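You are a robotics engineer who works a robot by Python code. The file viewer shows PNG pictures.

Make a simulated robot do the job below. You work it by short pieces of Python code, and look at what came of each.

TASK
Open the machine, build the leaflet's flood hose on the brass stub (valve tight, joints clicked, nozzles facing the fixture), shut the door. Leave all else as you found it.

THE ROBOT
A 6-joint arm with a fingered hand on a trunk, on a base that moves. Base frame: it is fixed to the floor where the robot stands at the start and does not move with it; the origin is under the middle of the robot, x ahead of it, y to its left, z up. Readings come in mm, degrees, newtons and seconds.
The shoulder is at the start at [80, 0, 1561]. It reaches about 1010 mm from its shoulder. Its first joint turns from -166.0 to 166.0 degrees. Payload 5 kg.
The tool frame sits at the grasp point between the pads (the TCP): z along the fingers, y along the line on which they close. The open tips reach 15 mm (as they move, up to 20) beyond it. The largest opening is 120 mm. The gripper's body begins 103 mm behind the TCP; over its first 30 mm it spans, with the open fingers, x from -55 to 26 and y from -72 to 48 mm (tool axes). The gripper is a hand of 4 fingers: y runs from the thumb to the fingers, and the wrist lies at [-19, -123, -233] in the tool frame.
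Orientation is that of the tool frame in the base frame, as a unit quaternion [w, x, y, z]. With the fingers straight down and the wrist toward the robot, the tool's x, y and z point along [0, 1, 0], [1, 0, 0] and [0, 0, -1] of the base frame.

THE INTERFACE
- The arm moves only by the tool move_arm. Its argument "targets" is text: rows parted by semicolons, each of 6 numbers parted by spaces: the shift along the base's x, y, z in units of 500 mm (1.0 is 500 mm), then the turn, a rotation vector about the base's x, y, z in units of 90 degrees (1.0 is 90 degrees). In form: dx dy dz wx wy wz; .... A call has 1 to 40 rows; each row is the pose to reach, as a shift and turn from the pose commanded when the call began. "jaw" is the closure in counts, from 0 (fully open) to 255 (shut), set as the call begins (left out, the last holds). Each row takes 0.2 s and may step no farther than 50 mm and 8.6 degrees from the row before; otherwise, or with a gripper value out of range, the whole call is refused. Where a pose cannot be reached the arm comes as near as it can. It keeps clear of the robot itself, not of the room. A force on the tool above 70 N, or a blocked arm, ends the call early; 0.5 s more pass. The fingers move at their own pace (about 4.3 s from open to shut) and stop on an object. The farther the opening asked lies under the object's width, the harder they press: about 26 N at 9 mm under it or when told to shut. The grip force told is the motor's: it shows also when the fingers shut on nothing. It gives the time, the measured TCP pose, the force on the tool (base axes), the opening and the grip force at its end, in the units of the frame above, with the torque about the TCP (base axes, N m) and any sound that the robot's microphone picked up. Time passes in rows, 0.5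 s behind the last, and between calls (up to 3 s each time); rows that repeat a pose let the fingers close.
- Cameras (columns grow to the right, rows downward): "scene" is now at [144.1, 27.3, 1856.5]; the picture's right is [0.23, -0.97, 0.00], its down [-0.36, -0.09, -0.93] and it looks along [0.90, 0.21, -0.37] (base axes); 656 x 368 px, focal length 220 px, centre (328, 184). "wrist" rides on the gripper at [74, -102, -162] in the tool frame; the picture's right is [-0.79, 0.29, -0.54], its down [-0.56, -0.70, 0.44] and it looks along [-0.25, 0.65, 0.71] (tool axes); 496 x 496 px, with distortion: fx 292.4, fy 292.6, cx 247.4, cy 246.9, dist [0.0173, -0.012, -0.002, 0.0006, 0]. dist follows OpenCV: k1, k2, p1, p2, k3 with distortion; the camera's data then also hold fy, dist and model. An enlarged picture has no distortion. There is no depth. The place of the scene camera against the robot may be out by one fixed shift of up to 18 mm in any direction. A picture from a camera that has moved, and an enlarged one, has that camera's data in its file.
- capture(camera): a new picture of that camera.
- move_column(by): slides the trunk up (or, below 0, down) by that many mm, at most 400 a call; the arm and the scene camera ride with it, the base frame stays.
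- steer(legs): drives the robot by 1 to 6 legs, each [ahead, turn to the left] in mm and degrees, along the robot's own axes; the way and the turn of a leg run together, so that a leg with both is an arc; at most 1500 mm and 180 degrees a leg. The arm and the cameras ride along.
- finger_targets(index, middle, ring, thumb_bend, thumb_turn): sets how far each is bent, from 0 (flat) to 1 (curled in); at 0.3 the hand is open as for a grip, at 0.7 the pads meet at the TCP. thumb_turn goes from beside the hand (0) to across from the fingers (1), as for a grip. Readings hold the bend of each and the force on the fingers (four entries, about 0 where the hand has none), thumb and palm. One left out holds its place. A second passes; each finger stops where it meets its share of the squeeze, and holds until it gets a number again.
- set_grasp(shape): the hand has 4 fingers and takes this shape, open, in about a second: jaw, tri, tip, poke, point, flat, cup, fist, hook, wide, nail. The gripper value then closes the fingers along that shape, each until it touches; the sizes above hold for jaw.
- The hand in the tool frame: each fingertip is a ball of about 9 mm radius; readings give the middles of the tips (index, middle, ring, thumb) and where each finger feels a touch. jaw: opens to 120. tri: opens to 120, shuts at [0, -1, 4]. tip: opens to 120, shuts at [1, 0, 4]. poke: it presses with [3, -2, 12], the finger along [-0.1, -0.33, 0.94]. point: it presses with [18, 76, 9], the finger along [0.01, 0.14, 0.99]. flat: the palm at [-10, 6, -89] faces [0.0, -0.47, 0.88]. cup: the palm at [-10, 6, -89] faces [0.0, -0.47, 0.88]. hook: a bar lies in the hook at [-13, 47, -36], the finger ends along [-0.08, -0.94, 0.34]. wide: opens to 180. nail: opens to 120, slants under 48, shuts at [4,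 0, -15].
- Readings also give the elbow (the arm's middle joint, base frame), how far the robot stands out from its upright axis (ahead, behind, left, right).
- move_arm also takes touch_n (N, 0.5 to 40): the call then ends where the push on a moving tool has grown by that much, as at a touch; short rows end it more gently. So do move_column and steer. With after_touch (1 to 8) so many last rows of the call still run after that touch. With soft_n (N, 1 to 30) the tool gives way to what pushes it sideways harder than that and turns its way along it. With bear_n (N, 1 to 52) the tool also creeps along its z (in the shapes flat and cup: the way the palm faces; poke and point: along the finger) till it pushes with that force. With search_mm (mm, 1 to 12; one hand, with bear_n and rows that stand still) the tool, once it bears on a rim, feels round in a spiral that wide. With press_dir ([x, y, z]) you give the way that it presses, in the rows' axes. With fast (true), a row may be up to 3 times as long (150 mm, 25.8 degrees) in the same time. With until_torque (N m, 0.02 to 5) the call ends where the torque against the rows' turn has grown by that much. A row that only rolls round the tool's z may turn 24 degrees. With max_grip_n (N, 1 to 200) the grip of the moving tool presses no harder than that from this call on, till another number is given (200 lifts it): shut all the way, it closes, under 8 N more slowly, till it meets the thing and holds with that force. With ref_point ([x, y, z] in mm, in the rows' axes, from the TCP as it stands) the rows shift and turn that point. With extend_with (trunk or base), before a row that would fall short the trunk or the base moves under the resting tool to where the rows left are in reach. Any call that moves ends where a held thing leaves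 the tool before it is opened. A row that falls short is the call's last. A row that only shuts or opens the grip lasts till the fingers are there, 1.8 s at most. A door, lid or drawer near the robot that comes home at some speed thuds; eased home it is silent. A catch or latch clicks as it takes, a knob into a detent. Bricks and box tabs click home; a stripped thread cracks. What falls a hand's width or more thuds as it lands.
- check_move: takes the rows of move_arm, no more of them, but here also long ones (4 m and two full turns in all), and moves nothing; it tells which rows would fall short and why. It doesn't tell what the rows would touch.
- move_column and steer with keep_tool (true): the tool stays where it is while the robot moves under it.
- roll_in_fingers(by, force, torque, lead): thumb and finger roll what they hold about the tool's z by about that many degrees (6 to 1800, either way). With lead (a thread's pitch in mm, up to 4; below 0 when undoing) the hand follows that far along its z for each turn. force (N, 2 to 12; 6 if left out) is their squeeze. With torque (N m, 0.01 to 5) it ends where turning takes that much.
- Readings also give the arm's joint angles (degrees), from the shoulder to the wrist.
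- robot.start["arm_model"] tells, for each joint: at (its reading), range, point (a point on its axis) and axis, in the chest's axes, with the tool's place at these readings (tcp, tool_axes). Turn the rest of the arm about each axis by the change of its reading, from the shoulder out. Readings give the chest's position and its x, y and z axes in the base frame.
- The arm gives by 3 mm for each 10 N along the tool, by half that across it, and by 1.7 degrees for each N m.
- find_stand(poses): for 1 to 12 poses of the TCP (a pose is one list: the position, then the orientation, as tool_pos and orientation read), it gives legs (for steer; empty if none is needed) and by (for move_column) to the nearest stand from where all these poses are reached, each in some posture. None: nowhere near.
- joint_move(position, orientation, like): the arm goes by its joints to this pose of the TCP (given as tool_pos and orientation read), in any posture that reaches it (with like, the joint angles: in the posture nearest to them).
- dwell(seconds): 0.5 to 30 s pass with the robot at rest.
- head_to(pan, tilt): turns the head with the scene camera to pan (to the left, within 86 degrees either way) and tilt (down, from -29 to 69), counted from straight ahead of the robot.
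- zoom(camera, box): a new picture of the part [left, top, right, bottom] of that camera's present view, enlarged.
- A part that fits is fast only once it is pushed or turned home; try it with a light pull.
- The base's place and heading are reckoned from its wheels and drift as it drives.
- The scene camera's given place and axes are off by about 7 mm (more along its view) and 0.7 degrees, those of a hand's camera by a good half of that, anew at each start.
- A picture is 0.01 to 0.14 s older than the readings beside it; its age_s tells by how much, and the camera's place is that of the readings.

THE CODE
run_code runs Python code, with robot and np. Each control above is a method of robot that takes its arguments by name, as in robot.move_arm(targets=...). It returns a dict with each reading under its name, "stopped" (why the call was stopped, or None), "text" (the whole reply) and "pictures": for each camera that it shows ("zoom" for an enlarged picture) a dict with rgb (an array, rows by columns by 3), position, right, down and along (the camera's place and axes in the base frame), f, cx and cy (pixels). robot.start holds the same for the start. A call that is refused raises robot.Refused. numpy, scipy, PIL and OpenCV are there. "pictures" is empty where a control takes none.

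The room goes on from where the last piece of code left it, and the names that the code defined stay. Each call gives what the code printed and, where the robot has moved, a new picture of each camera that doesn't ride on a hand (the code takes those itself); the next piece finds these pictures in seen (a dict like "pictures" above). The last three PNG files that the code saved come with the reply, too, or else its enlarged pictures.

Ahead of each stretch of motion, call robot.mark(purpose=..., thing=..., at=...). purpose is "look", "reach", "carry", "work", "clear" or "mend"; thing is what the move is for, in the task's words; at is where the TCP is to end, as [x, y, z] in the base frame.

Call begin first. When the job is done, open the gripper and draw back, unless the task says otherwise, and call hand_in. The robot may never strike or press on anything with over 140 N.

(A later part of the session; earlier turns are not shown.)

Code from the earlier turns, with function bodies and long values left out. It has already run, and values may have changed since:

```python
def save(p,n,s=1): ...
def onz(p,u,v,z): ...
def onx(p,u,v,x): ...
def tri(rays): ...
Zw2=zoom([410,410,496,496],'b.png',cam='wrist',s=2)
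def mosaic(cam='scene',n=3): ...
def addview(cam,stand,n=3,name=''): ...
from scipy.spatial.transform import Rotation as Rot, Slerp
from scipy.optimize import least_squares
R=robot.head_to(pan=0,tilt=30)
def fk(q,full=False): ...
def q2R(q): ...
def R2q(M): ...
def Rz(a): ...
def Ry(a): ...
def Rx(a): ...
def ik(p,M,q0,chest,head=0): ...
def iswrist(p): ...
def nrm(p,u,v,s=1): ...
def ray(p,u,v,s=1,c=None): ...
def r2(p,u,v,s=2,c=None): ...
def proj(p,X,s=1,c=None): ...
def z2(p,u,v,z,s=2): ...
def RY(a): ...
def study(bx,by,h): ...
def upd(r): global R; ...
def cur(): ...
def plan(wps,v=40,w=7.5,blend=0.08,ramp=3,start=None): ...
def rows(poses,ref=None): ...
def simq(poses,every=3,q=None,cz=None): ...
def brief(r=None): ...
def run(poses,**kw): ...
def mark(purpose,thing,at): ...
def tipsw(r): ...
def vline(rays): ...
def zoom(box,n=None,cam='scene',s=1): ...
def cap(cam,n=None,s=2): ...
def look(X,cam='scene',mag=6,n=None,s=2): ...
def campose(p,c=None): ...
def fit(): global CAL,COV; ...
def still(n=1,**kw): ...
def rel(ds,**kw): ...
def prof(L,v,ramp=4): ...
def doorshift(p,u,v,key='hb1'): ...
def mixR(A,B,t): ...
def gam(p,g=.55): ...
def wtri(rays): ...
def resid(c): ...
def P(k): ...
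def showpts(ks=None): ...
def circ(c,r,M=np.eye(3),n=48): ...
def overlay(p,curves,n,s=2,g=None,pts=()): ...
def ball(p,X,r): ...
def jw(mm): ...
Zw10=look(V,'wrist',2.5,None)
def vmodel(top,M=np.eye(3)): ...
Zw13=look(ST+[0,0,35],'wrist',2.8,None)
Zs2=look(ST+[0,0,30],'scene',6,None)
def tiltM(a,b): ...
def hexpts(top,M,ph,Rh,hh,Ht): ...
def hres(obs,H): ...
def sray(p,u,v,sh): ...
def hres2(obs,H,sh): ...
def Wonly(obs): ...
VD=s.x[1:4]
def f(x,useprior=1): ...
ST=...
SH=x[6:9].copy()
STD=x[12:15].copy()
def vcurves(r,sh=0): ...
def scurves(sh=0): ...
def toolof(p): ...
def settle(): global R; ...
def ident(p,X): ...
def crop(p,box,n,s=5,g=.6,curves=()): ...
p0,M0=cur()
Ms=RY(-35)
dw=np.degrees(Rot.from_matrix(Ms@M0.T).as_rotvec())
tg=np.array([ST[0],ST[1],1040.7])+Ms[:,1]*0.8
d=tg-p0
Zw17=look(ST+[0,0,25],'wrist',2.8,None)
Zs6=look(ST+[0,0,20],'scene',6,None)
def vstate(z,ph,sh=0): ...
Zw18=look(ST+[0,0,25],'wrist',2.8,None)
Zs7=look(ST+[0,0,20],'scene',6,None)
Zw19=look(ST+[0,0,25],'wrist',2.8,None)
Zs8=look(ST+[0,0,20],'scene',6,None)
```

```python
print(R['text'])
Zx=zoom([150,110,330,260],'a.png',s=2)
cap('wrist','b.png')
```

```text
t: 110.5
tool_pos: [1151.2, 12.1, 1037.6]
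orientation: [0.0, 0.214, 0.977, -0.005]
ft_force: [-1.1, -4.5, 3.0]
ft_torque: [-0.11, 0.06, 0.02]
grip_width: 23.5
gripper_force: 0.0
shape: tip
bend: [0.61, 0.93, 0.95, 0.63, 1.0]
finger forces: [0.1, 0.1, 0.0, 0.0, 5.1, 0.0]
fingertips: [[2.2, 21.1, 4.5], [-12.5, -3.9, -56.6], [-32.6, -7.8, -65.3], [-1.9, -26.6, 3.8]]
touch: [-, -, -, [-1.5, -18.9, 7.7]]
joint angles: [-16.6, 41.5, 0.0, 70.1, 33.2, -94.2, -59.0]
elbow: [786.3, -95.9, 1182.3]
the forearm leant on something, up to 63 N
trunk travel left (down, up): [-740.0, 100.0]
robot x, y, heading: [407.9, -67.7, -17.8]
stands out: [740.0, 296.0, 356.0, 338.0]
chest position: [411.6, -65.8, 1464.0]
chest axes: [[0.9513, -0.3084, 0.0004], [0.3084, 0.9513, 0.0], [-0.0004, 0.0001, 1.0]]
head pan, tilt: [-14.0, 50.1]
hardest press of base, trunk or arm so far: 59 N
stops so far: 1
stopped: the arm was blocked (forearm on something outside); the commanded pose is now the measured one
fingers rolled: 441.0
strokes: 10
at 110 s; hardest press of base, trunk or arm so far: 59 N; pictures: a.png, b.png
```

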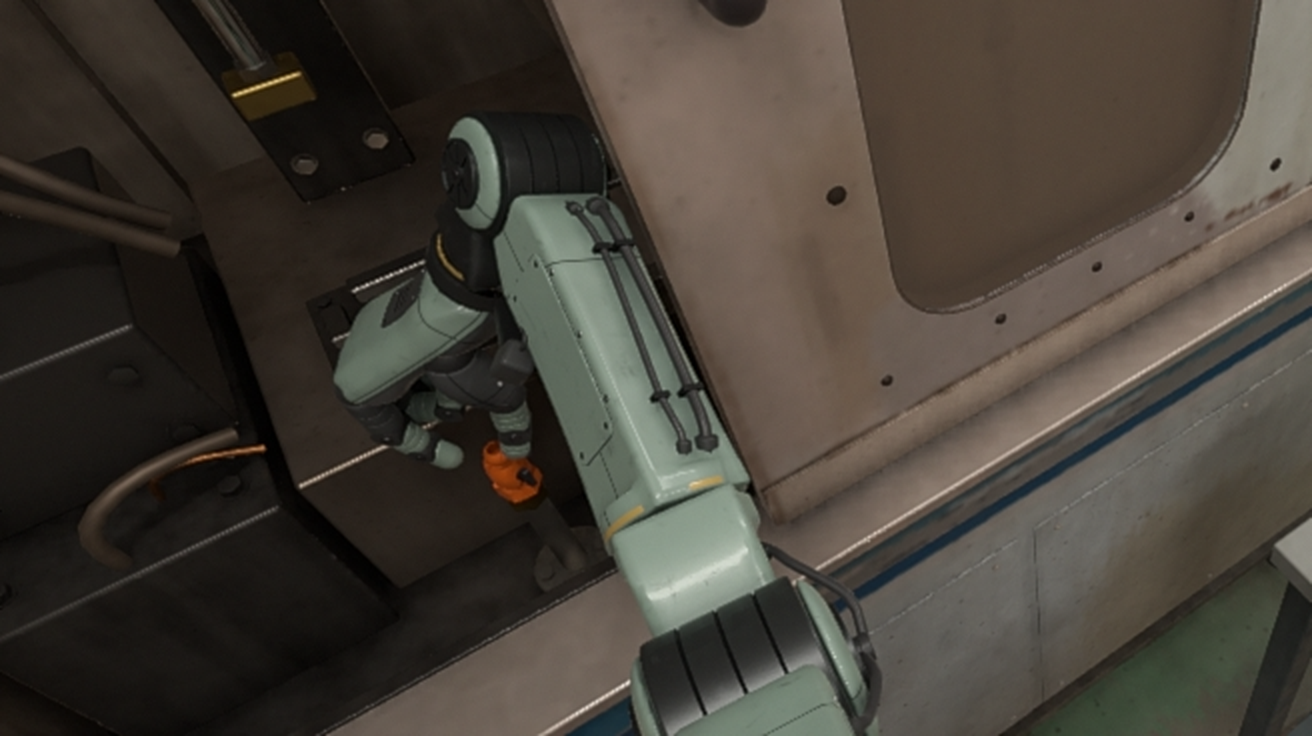

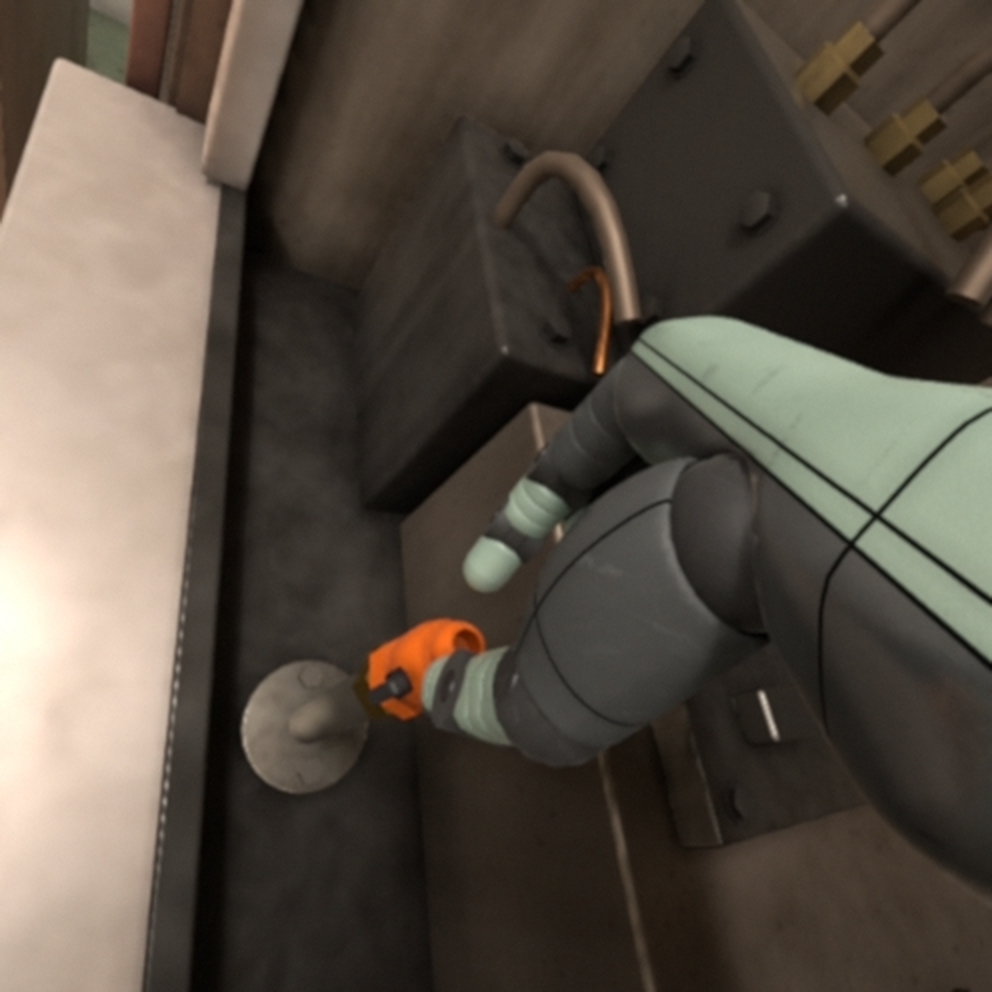

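```python
Wx=cap('wrist')
for nm,a,b in [('hose end',(180,248),(965,295)),('box corner',(130,326),(842,201)),('low box',(277,506),(505,351)),('copper',(264,447),(599,373)),('low hose',(236,434),(628,320)),('fix',(300,487),(533,404))]:
    print(nm,tri([sray(Zx,*a,SH),r2(Wx,*b)]))
p0,M0=cur();AX=np.array([1147.0,2.7])
def at_axis(yaw,z,off=(0,0)):
    M=RY(yaw);return np.r_[AX+off,z]+M[:,1]*0.8,M
o0=p0[:2]-at_axis(65.3,0)[0][:2];print(o0)
pl=[at_axis(65.3,1038,o0+[0,1]),at_axis(65,1038.5,o0+[0,3]),at_axis(63,1039,o0+[0,5]),at_axis(59,1039,o0+[0,6.5])]
pl+=[at_axis(y,1039,o0+[0,7]) for y in (53,46,39,32)]
pl+=[at_axis(y,z,(o0+[0,7])*f) for y,z,f in ((24,1038,.85),(16,1036,.6),(8,1032,.35),(1,1027,.15),(-4,1023,.03),(-7,1021,0),(-8,1020,0))]
simq(pl,1)
```

```text
hose end (array([1303.1,  120.9, 1172.5]), [2.1, 2.1])
box corner (array([1255.2,  158.6, 1161.9]), [1.5, 1.5])
low box (array([1173.8,  143.8, 1039.9]), [1.7, 1.7])
copper (array([1221.5,  140.8, 1051.7]), [1.6, 1.6])
low hose (array([1211.1,  143.5, 1082.6]), [1.3, 1.3])
fix (array([1201.6,  135.1, 1021.7]), [0.9, 0.9])
[3.9 8.7]
0 [1151.2   13.1 1038. ] [-16.3  41.5   0.   69.4  33.6 -93.7 -59.3] 0.0 elb [ 786.  -98. 1185.] wr [1117. -107. 1271.]
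1 [1151.2   15.1 1038.5] [-16.5  41.4   0.   69.7  33.5 -93.6 -58.8] 0.0 elb [ 786.  -97. 1185.] wr [1117. -105. 1272.]
2 [1151.2   17.1 1039. ] [-16.8  40.8   0.   71.   32.8 -93.  -56.7] 0.0 elb [ 783.  -96. 1182.] wr [1113. -101. 1272.]
3 [1151.3   18.6 1039. ] [-17.2  39.5   0.   73.4  31.3 -91.8 -52.6] 0.0 elb [ 776.  -93. 1175.] wr [1105.  -97. 1272.]
4 [1151.3   19.  1039. ] [-17.8  37.8   0.   76.7  28.7 -90.1 -46.7] 0.0 elb [ 767.  -91. 1166.] wr [1093.  -91. 1272.]
5 [1151.4   18.9 1039. ] [-18.5  35.9   0.   80.1  25.3 -88.3 -39.7] 0.0 elb [ 758.  -87. 1158.] wr [1080.  -83. 1272.]
6 [1151.5   18.9 1039. ] [-19.5  34.3   0.   83.1  21.4 -86.7 -32.6] 0.0 elb [ 749.  -83. 1150.] wr [1068.  -74. 1272.]
7 [1151.5   18.8 1039. ] [-20.6  32.9   0.   85.6  17.1 -85.4 -25.5] 0.0 elb [ 741.  -78. 1144.] wr [1058.  -63. 1272.]
8 [1151.    16.3 1038. ] [-21.8  31.5   0.   88.   11.9 -84.3 -17.4] 0.0 elb [ 732.  -73. 1137.] wr [1047.  -51. 1271.]
9 [1150.1   12.3 1036. ] [-23.   30.2   0.   89.8   6.5 -83.6  -9.4] 0.0 elb [ 725.  -69. 1132.] wr [1037.  -40. 1269.]
10 [1149.1    8.3 1032. ] [-24.4  29.2   0.   90.8   0.9 -83.1  -1.3] 0.0 elb [ 719.  -64. 1128.] wr [1030.  -28. 1265.]
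11 [1148.4    5.1 1027. ] [-25.6  28.6   0.   91.1  -4.1 -82.9   6. ] 0.0 elb [ 714.  -59. 1126.] wr [1026.  -16. 1260.]
12 [1147.9    3.1 1023. ] [-26.6  28.3   0.   90.8  -7.7 -82.9  11.2] 0.0 elb [ 712.  -56. 1124.] wr [1024.   -8. 1256.]
13 [1147.8    2.6 1021. ] [-27.2  28.2   0.   90.6  -9.9 -83.   14.4] 0.0 elb [ 711.  -53. 1124.] wr [1023.   -2. 1254.]
14 [1147.8    2.6 1020. ] [-27.4  28.2   0.   90.4 -10.6 -83.1  15.5] 0.0 elb [ 711.  -53. 1124.] wr [1023.    1. 1253.]
at 110 s; hardest press of base, trunk or arm so far: 59 N; pictures: none, as the robot has not moved
```

```python
mark('mend','valve',pl[-1][0])
run(pl,jaw=jw(56))
Zw20=look(ST+[0,0,25],'wrist',2.8,None);Zs9=look(ST+[0,0,20],'scene',6,None)
overlay(Zw20,vstate(992.1,222)+scurves(),'a.png',g=.7)
overlay(Zs9,vstate(992.1,222,-SH)+scurves(-SH),'b.png',g=.7)
```

```text
t 113.9 pos [1146.4, 3.3, 1022.7] yaw -7.9 z [  0.3  -0.2 -57.3] | stopped: None
   ft_force: [0.8, 0.3, 0.4] | ft_torque: [-0.01, 0.03, 0.0] | grip_width: 55.3 | gripper_force: 0.1 | bend: [0.5, 0.93, 0.95, 0.52, 1.0] | finger forces: [0.0, 0.0, 0.0, 0.0, 0.1, 0.0] | fingertips: [[0.3, 36.7, 5.0], [-12.5, -3.9, -56.6], [-32.6, -7.8, -65.3], [0.2, -37.7, 4.1]] | joint angles: [-27.7, 28.0, 0.0, 91.2, -10.7, -83.4, 15.3] | joints allow a turn about the tool's z of: [100.0, -110.0] | robot x, y, heading: [407.8, -67.7, -17.8] | chest position: [411.6, -66.2, 1463.5] | hardest press of base, trunk or arm so far: 59 N | stops so far: 1
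at 114 s; hardest press of base, trunk or arm so far: 59 N; pictures: scene, a.png, b.png
```

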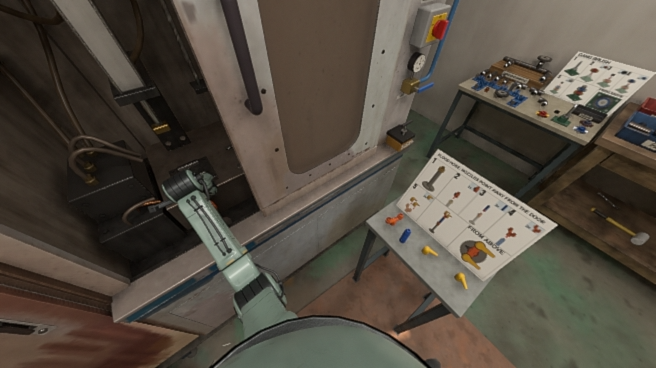

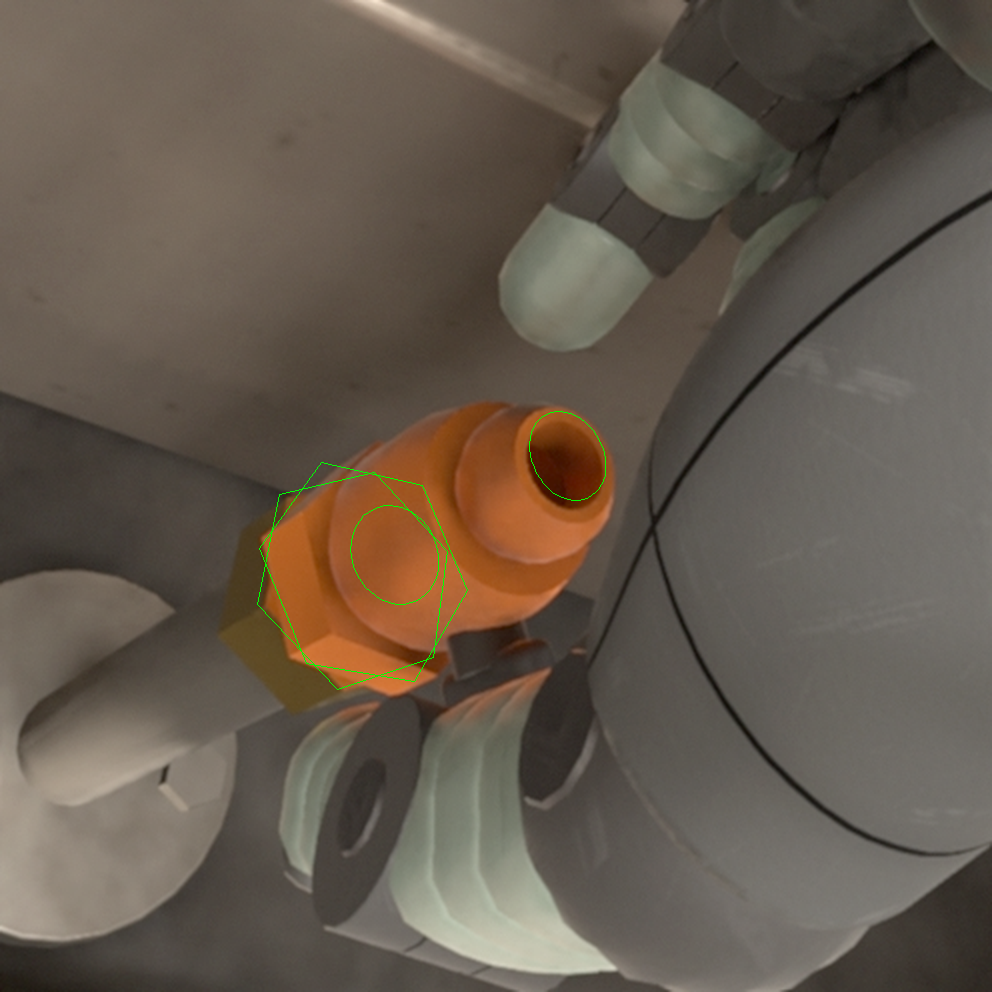

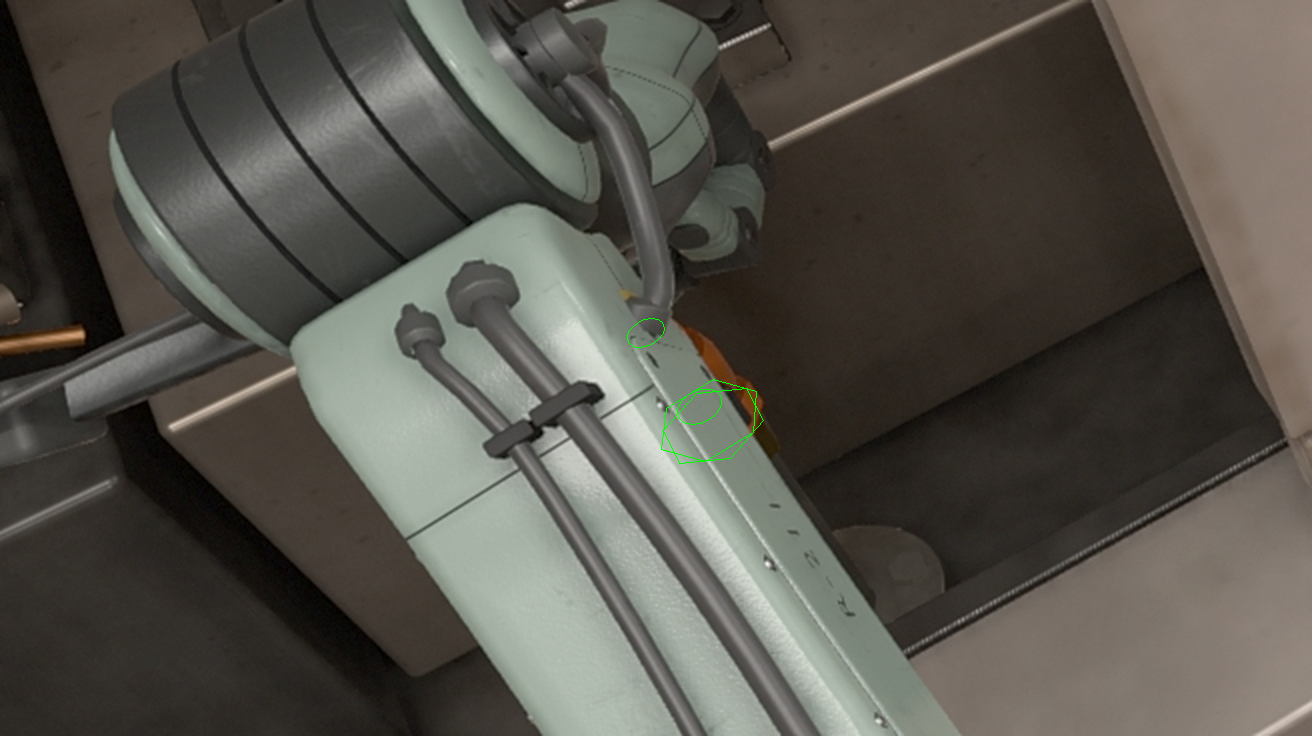

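```python
mark('work','valve',(1147,2.7,1021))
rel([(0.7,-0.4,-1.5)]*2,jaw=255,max_grip_n=200) if False else None
rel([(0.6,-0.3,-1.5)]*6,jaw=255,max_grip_n=200)
rel([(0,0,-a/200,0,0,-a) for a in np.arange(3,73,3.)],until_torque=0.2,ref_point=[-0.8,0.1,0])
Zw21=look(ST+[0,0,25],'wrist',2.8,None);Zs10=look(ST+[0,0,20],'scene',6,None)
overlay(Zw21,vstate(992.1,185)+scurves(),'a.png',g=.7)
crop(Zs10,[500,200,860,540],'c.png',6,curves=vstate(992.1,185,-SH)+scurves(-SH))
```

```text
t 115.6 pos [1148.1, 1.7, 1020.6] yaw -7.7 z [  0.2  -0.2 -57.3] | stopped: None
   ft_force: [1.5, 1.1, 0.3] | mean force: [0.72, -0.09, 0.04] | ft_torque: [0.04, -0.06, -0.01] | grip_width: 17.9 | gripper_force: 26.0 | bend: [0.63, 0.94, 0.96, 0.63, 1.0] | finger forces: [14.7, 0.0, 0.0, 0.0, 12.7, 0.0] | fingertips: [[1.9, 17.0, 5.4], [-11.6, -4.1, -57.8], [-33.7, -7.3, -67.3], [-0.2, -21.6, 4.1]] | touch: [[0.6, 11.0, 6.4], -, -, [-0.6, -13.9, 3.7]] | joint angles: [-27.6, 28.0, 0.0, 90.8, -10.7, -82.9, 15.3] | joints allow a turn about the tool's z of: [100.0, -120.0] | robot x, y, heading: [407.9, -67.7, -17.8] | chest position: [412.1, -66.1, 1463.5] | hardest press of base, trunk or arm so far: 59 N | stops so far: 1
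t 118.0 pos [1149.0, 2.9, 1019.5] yaw -29.3 z [  0.6   0.2 -57.3] | stopped: stopped in row 8: the torque grew by the amount asked; the commanded pose is now the measured one
   ft_force: [2.6, -0.4, -0.5] | ft_torque: [0.03, -0.07, 0.19] | grip_width: 15.1 | gripper_force: 26.4 | bend: [0.65, 1.0, 1.0, 0.62, 1.0] | finger forces: [30.0, 0.0, 0.0, 0.0, 27.0, 0.0] | fingertips: [[3.1, 16.0, 5.2], [-10.8, -2.9, -69.9], [-32.6, -4.8, -78.0], [-4.7, -20.9, 3.6]] | touch: [[1.9, 9.9, 4.5], -, -, [-3.7, -14.4, 2.6]] | joint angles: [-32.1, 30.2, 0.0, 86.9, -24.5, -88.0, 37.9] | joints allow a turn about the tool's z of: [80.0, -140.0] | robot x, y, heading: [407.8, -67.7, -17.8] | chest position: [412.5, -66.5, 1463.7] | hardest press of base, trunk or arm so far: 59 N | stops so far: 1 | stopped in row 8: the torque grew by the amount asked; the commanded pose is now the measured one
at 118 s; hardest press of base, trunk or arm so far: 59 N; pictures: scene, a.png, c.png
```

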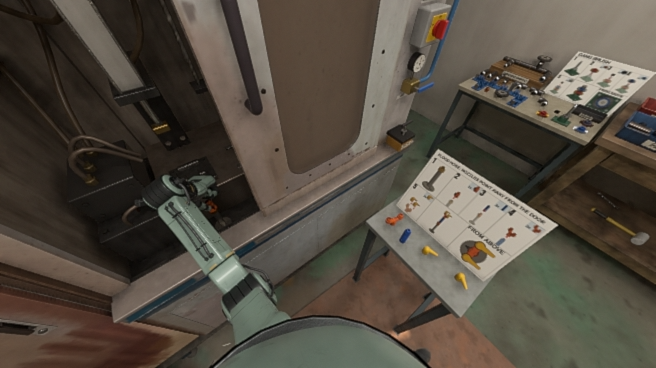

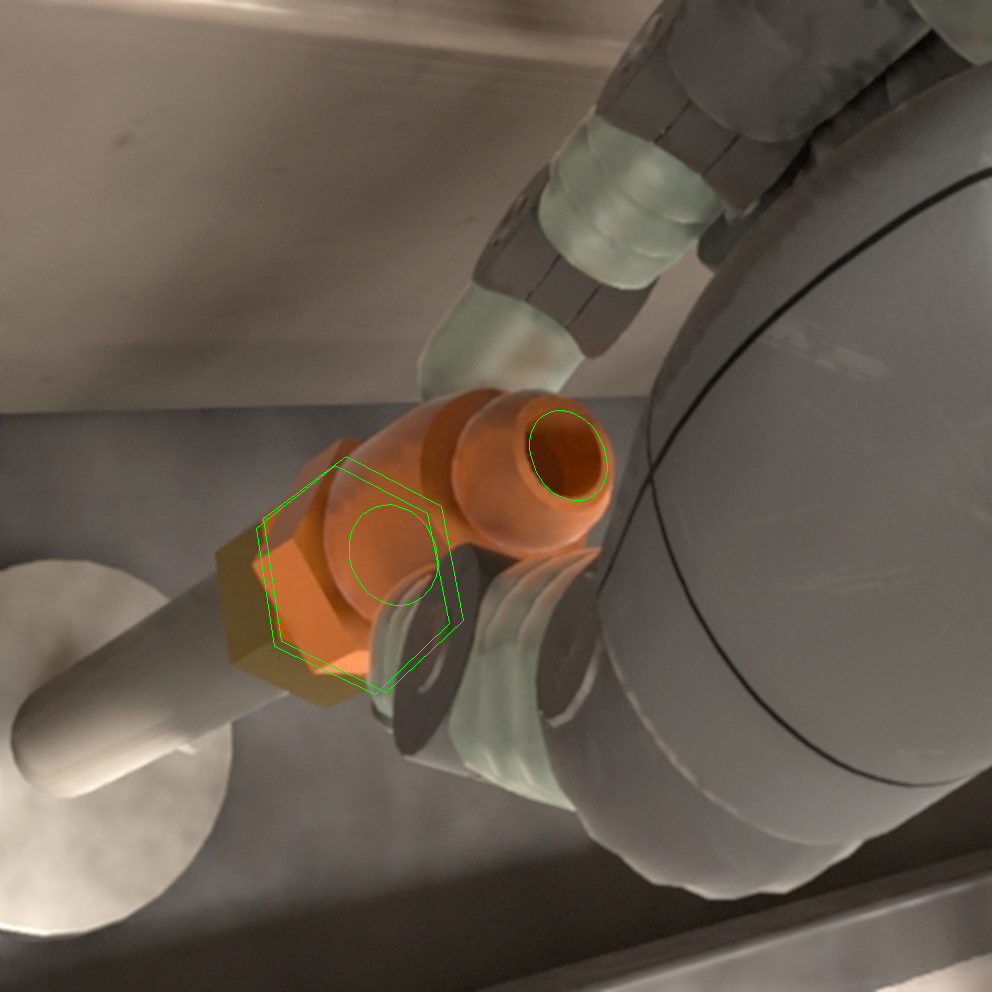

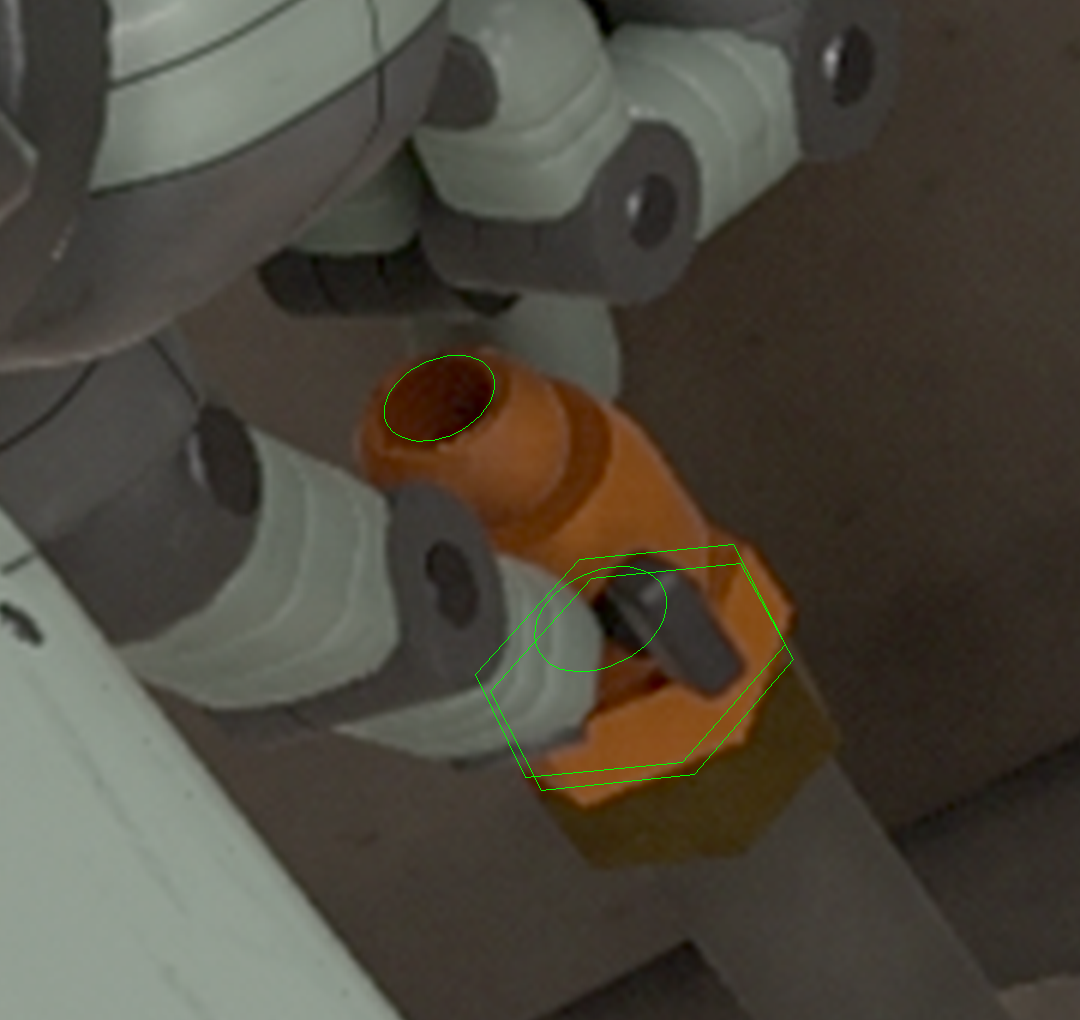

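```python
def vfit(obV,obS_,ph0):
    # valve height and phase against the brass hex in the same pictures
    def f(x):
        out=[]
        def rr(obs,H):
            for p,u,v,k in obs:
                o,d=r2(p,u,v);o=o+(x[2:5] if iswrist(p) else SH+x[5:8]);e=np.cross(np.atleast_2d(H[k])-o,d);out.append(e[np.argmin(np.linalg.norm(e,axis=1))]/.25)
        rr(obV,hexpts(np.array([ST[0],ST[1],x[0]+VD[2]]),np.eye(3),x[1],*VD))
        rr(obS_,hexpts(ST,np.eye(3),STD[0],STD[1],BH,STD[2]+BH))
        return np.r_[np.concatenate(out),x[2:5]/1.,x[5:8]/.4]
    s=least_squares(f,np.r_[992,ph0,np.zeros(6)]);return s.x,s.cost
s=least_squares(lambda x:hres2([(Zw13,188,560,'b'),(Zw13,206,655,'b'),(Zw13,293,686,'b'),(Zs2,777,462,'b'),(Zs2,745,501,'b'),(Zs2,697,507,'b')],hexpts(ST,np.eye(3),STD[0],STD[1],x[0],STD[2]+x[0]),SH),[13.]);BH=s.x[0];print('brass hex h',BH,s.cost)
def cc(p,box,s,pts): return [(p,box[0]+u*2/s,box[1]+v*2/s,k) for u,v,k in pts]
bx=[500,200]
print('seated',vfit([(Zw17,571,449,'o'),(Zw17,281,533,'b'),(Zw17,316,510,'t'),(Zw17,331,641,'b'),(Zw17,366,619,'t')]+cc(Zs6,bx,6,[(432,384,'o'),(548,780,'b'),(787,612,'b')]),[(Zw17,238,548,'b'),(Zw17,261,649,'b'),(Zw17,353,682,'b')]+cc(Zs6,bx,6,[(595,868,'b'),(840,742,'b')]),199))
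print('half',vfit([(Zw18,568,457,'o'),(Zw18,280,541,'b'),(Zw18,313,517,'t'),(Zw18,326,650,'b'),(Zw18,361,628,'t')]+cc(Zs7,bx,6,[(435,390,'o'),(548,788,'b'),(790,624,'b')]),[(Zw18,243,555,'b'),(Zw18,266,657,'b'),(Zw18,359,690,'b')]+cc(Zs7,bx,6,[(595,868,'b'),(840,742,'b')]),16))
print('before',vfit([(Zw20,566,461,'o'),(Zw20,260,542,'b'),(Zw20,291,657,'b'),(Zw20,328,635,'t'),(Zw20,394,695,'b')],[(Zw20,218,635,'b'),(Zw20,241,529,'b'),(Zw20,292,713,'b')],227))
print('now',vfit([(Zw21,564,453,'o'),(Zw21,252,564,'b'),(Zw21,290,540,'t'),(Zw21,314,672,'b'),(Zw21,352,650,'t')]+cc(Zs10,bx,6,[(440,400,'o'),(585,808,'b'),(796,612,'b')]),[(Zw21,215,551,'b'),(Zw21,230,662,'b'),(Zw21,324,708,'b')]+cc(Zs10,bx,6,[(595,868,'b'),(840,742,'b')]),217))
print('hex top',ST[2]-STD[2])
Zl=zoom([425,215,465,240],'a.png',s=2);Zl2=zoom([430,195,540,257],'b.png',s=2)
```

```text
brass hex h 14.468190335685083 5.995285682006952
seated (array([993.9, 197.2,  -1.5,   0.6,   0.1,   0.4,  -0. ,   0.2]), np.float64(22.322546853987614))
half (array([992.2,  15.5,  -0.6,   1.1,   0.2,   0.3,  -0.1,   0.1]), np.float64(24.55600296312178))
before (array([990. , 213. ,   0.2,   0.6,  -0.3,   0. ,   0. ,   0. ]), np.float64(7.176183717352644))
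now (array([990.5, 208.1,  -1. ,   0.4,   0.1,   0.5,  -0.3,   0.2]), np.float64(30.0083904118246))
hex top 989.0439189389461
at 118 s; hardest press of base, trunk or arm so far: 59 N; pictures: a.png, b.png
```

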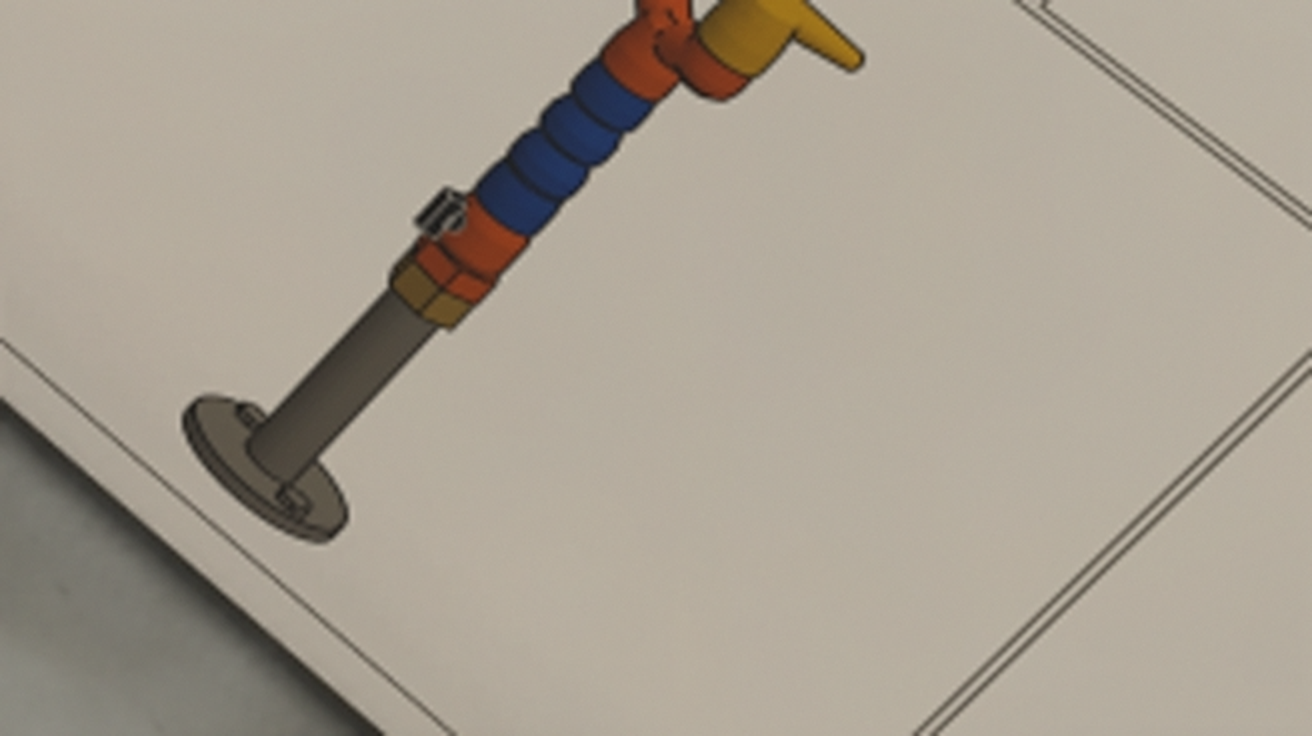

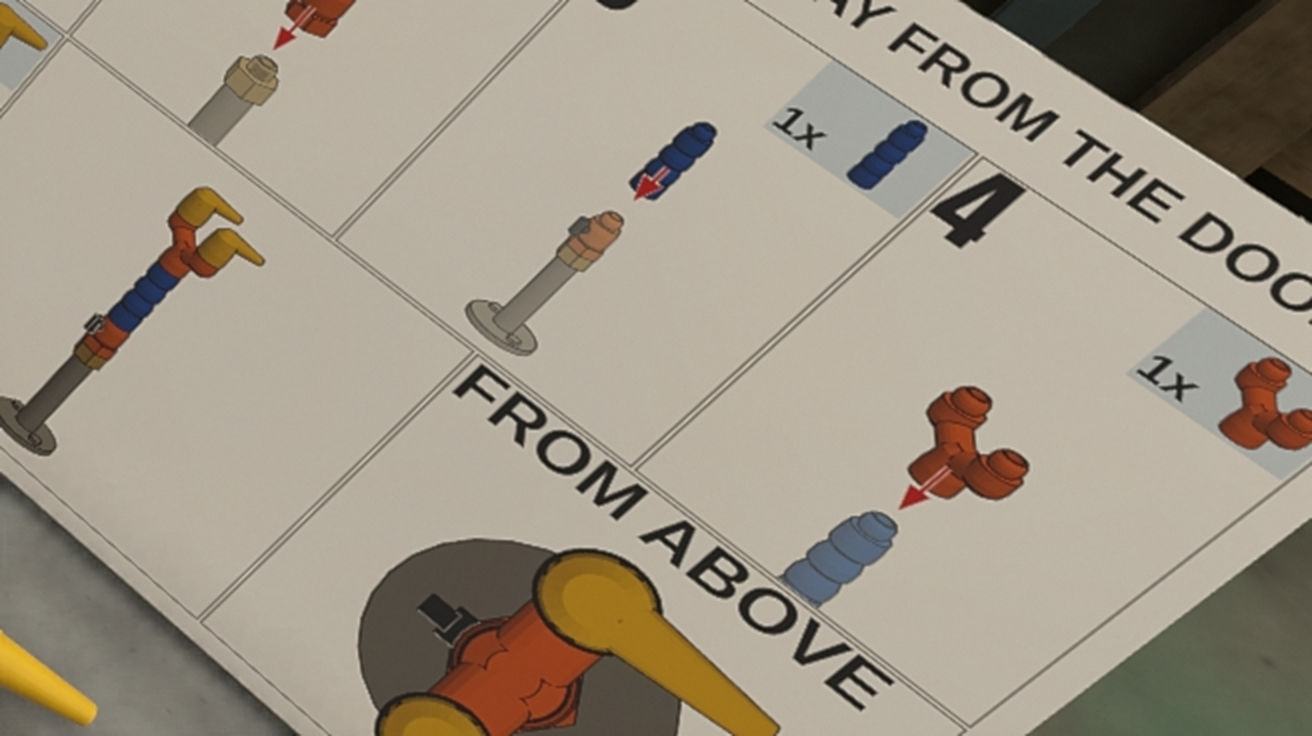

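```python
p0,M0=cur()
rel([(0,0,0,0,0,-a) for a in np.arange(3,46,3.)],until_torque=0.17,ref_point=list(map(float,-1.5*M0[:,1])))
Zw22=look(ST+[0,0,25],'wrist',2.8,None);Zs11=look(ST+[0,0,20],'scene',6,None)
overlay(Zw22,vstate(990.3,208)+scurves(),'a.png',g=.7)
crop(Zs11,[500,200,860,540],'c.png',6,curves=vstate(990.3,208,-SH))
```

```text
t 119.4 pos [1149.4, 2.8, 1019.5] yaw -38.2 z [  0.9   0.  -57.3] | stopped: stopped in row 5: the torque grew by the amount asked; the commanded pose is now the measured one
   ft_force: [1.3, -1.2, -0.5] | ft_torque: [0.05, -0.04, 0.35] | grip_width: 15.0 | gripper_force: 25.6 | bend: [0.64, 1.0, 1.0, 0.62, 1.0] | finger forces: [30.5, 0.0, 0.1, 0.1, 28.2, 0.0] | fingertips: [[1.6, 16.2, 5.0], [-10.8, -2.9, -69.9], [-32.6, -4.8, -78.0], [-4.8, -20.8, 3.9]] | touch: [[1.2, 11.0, 5.5], -, -, [-3.5, -13.9, 3.3]] | joint angles: [-33.6, 31.9, 0.0, 83.9, -29.3, -90.9, 47.0] | joints allow a turn about the tool's z of: [70.0, -150.0] | robot x, y, heading: [407.8, -67.7, -17.8] | chest position: [412.1, -66.9, 1463.7] | hardest press of base, trunk or arm so far: 59 N | stops so far: 1 | stopped in row 5: the torque grew by the amount asked; the commanded pose is now the measured one
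at 119 s; hardest press of base, trunk or arm so far: 59 N; pictures: scene, a.png, c.png
```

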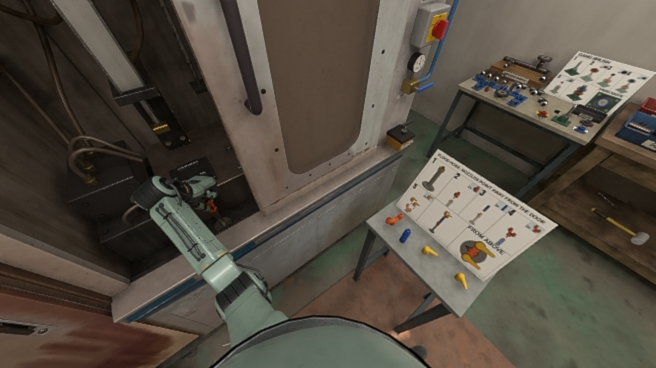

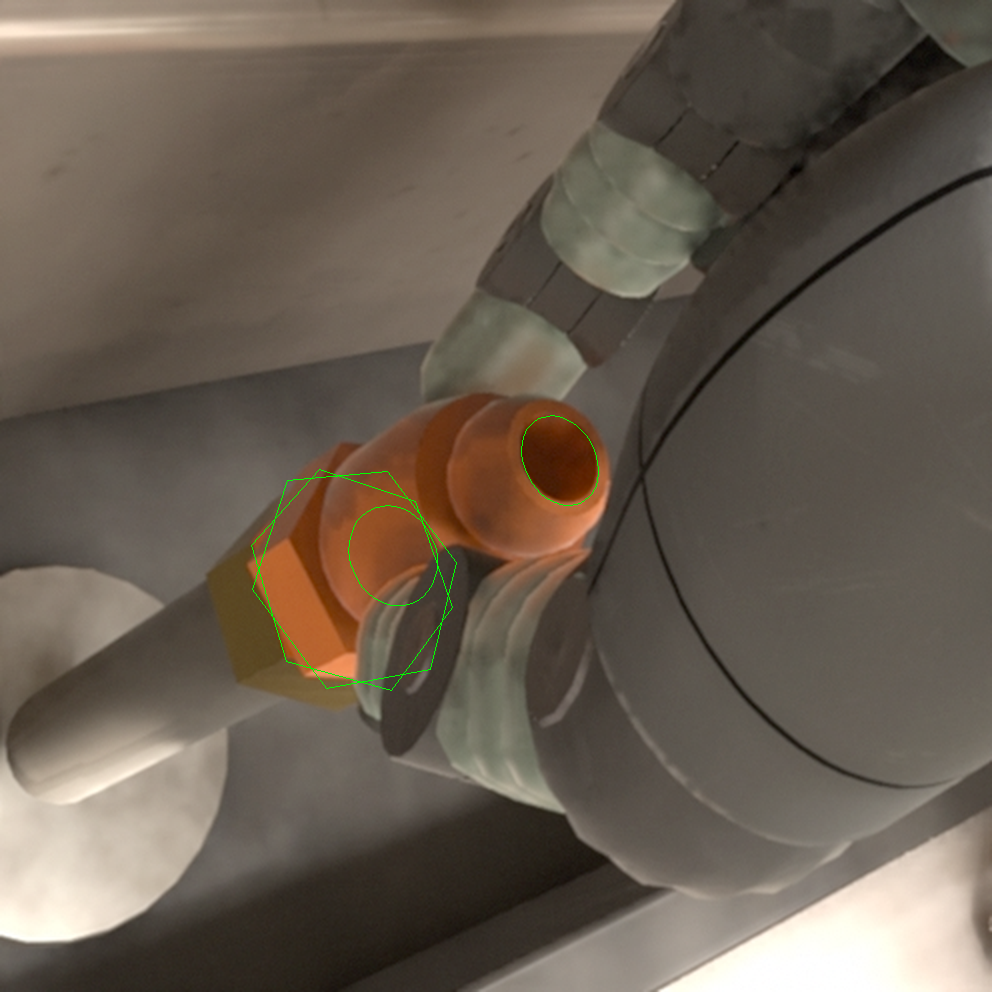

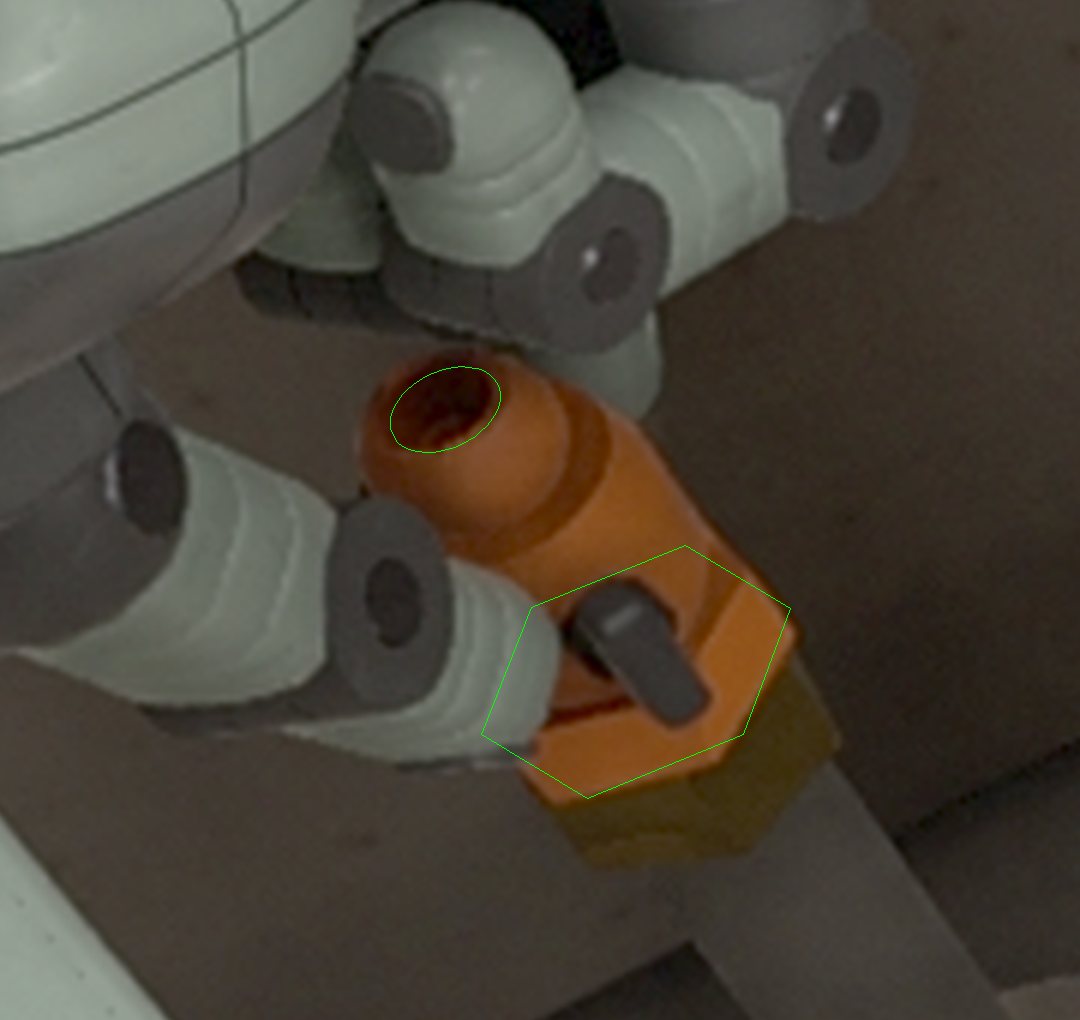

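```python
p0,M0=cur()
rel([(0,0,0,0,0,-a) for a in np.arange(2.5,15.1,2.5)],until_torque=0.2,ref_point=list(map(float,-1.5*M0[:,1])))
Zw23=look(ST+[0,0,25],'wrist',2.8,None);Zs12=look(ST+[0,0,20],'scene',6,None)
overlay(Zw23,vstate(990.3,185.7)+scurves(),'a.png',g=.7)
crop(Zs12,[500,200,860,540],'c.png',6,curves=vstate(990.3,185.7,-SH))
```

```text
t 120.5 pos [1155.0, -2.5, 1018.9] yaw -42.5 z [  1.    0.2 -57.3] | stopped: stopped in row 3: the torque grew by the amount asked; the commanded pose is now the measured one
   ft_force: [14.6, -4.8, -0.3] | ft_torque: [0.0, -0.01, -0.06] | grip_width: 12.4 | gripper_force: 26.4 | bend: [0.7, 1.0, 1.0, 0.78, 0.96] | finger forces: [20.4, 0.1, 0.0, 0.0, 0.0, 0.0] | fingertips: [[2.6, 8.0, 3.7], [-10.8, -2.9, -69.9], [-32.6, -4.8, -78.0], [16.1, 7.2, -7.7]] | touch: [[3.1, 4.8, 0.3], -, -, -] | joint angles: [-33.9, 33.0, 0.0, 82.0, -31.1, -91.9, 51.2] | joints allow a turn about the tool's z of: [70.0, -150.0] | robot x, y, heading: [408.1, -67.8, -17.8] | chest position: [416.1, -66.7, 1463.8] | hardest press of base, trunk or arm so far: 59 N | stops so far: 1 | stopped in row 3: the torque grew by the amount asked; the commanded pose is now the measured one
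at 120 s; hardest press of base, trunk or arm so far: 59 N; pictures: scene, a.png, c.png
```

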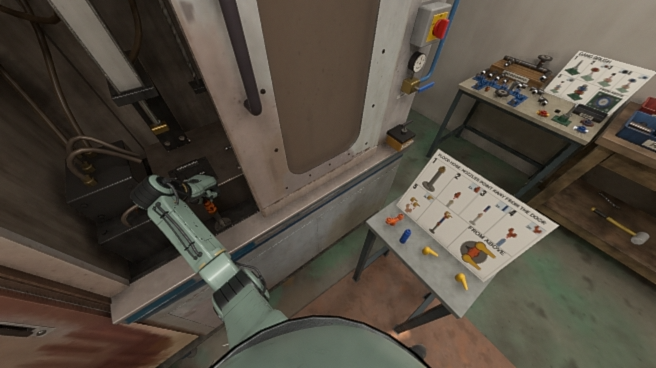

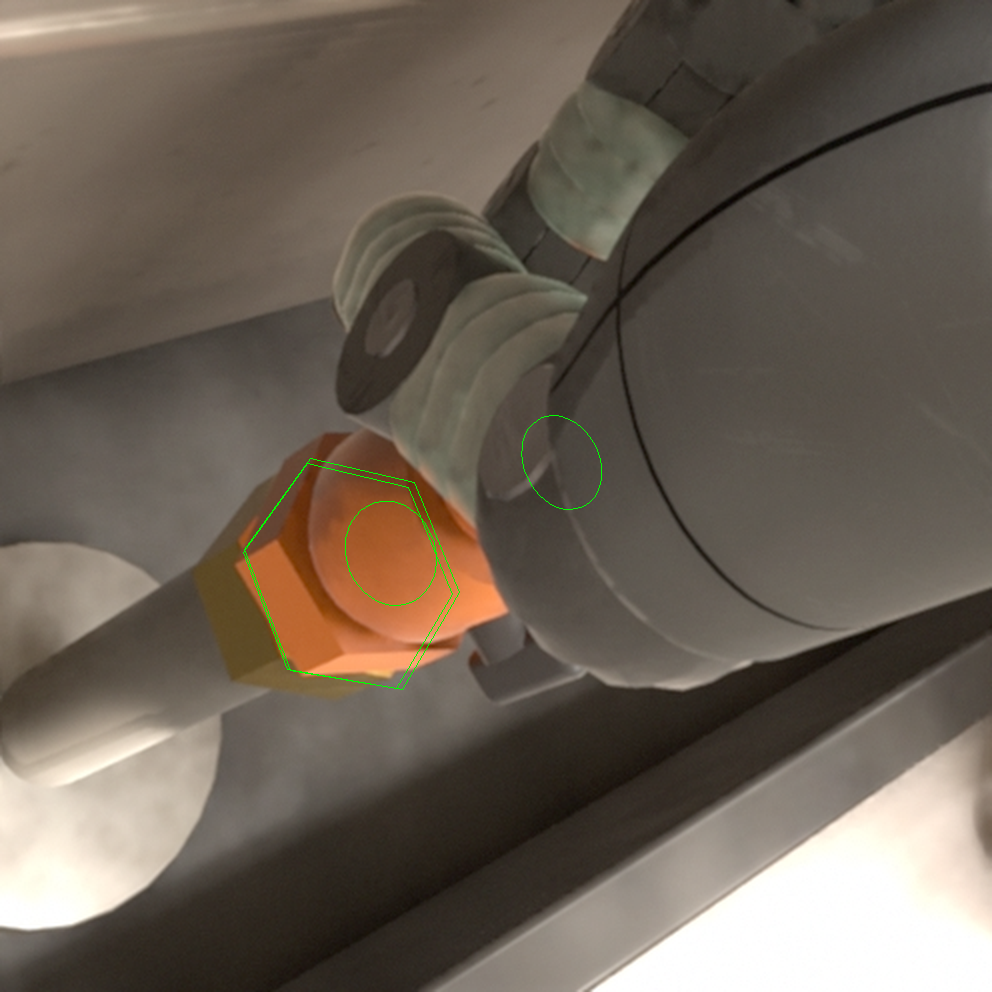

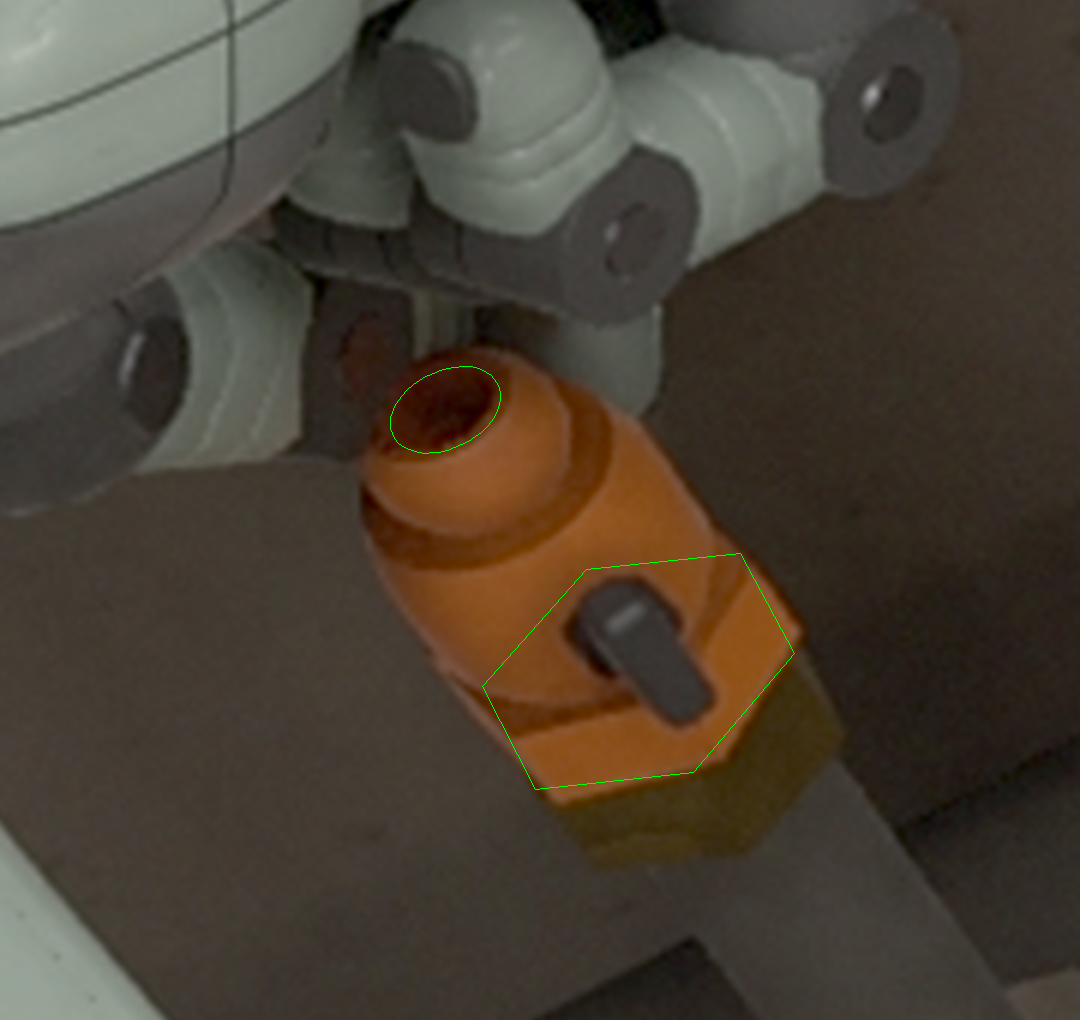

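```python
mark('clear','valve',(1150,0,1065))
rel([(0,0,0),(-1,1,0.5),(-1,2,2),(-1,3,5),(-1,3,10),(-1,3,18),(-1,3,28),(-2,3,38),(-4,3,46),(-6,3,50)],jaw=jw(55))
Zw24=look(ST+[0,0,25],'wrist',2.8,None);Zs13=look(ST+[0,0,20],'scene',6,None)
overlay(Zw24,vstate(990.3,198)+scurves(),'a.png',g=.7)
Hs=P('hose');print(Hs)
Zp7=look(Hs-[0,0,40],'scene',6,None)
cs=[circ(Hs,5.2)]+[circ(Hs-[0,0,h],r) for h,r in ((12,12),(32,11),(52,11),(72,11),(91,12.5))]
overlay(Zw2,cs,'b.png');overlay(Zw10,cs,'c.png')
```

```text
t 124.2 pos [1142.2, 5.2, 1071.0] yaw -42.5 z [  1.    0.2 -57.3] | stopped: None
   ft_force: [-0.7, 0.0, -0.7] | ft_torque: [0.01, 0.01, -0.02] | grip_width: 55.7 | gripper_force: 0.1 | bend: [0.51, 0.93, 0.95, 0.51, 1.0] | finger forces: [0.1, 0.0, 0.1, 0.0, 0.1, 0.0] | fingertips: [[0.3, 35.8, 5.2], [-10.7, -3.7, -54.2], [-33.4, -7.7, -65.4], [-0.2, -38.0, 2.8]] | joint angles: [-34.7, 34.7, 0.0, 87.9, -31.7, -98.9, 47.8] | joints allow a turn about the tool's z of: [40.0, -160.0] | robot x, y, heading: [407.8, -67.7, -17.8] | chest position: [412.5, -65.5, 1463.8] | hardest press of base, trunk or arm so far: 59 N | stops so far: 1
[ 696.  -598.1  943.5]
at 124 s; hardest press of base, trunk or arm so far: 59 N; pictures: scene, a.png, b.png, c.png
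```

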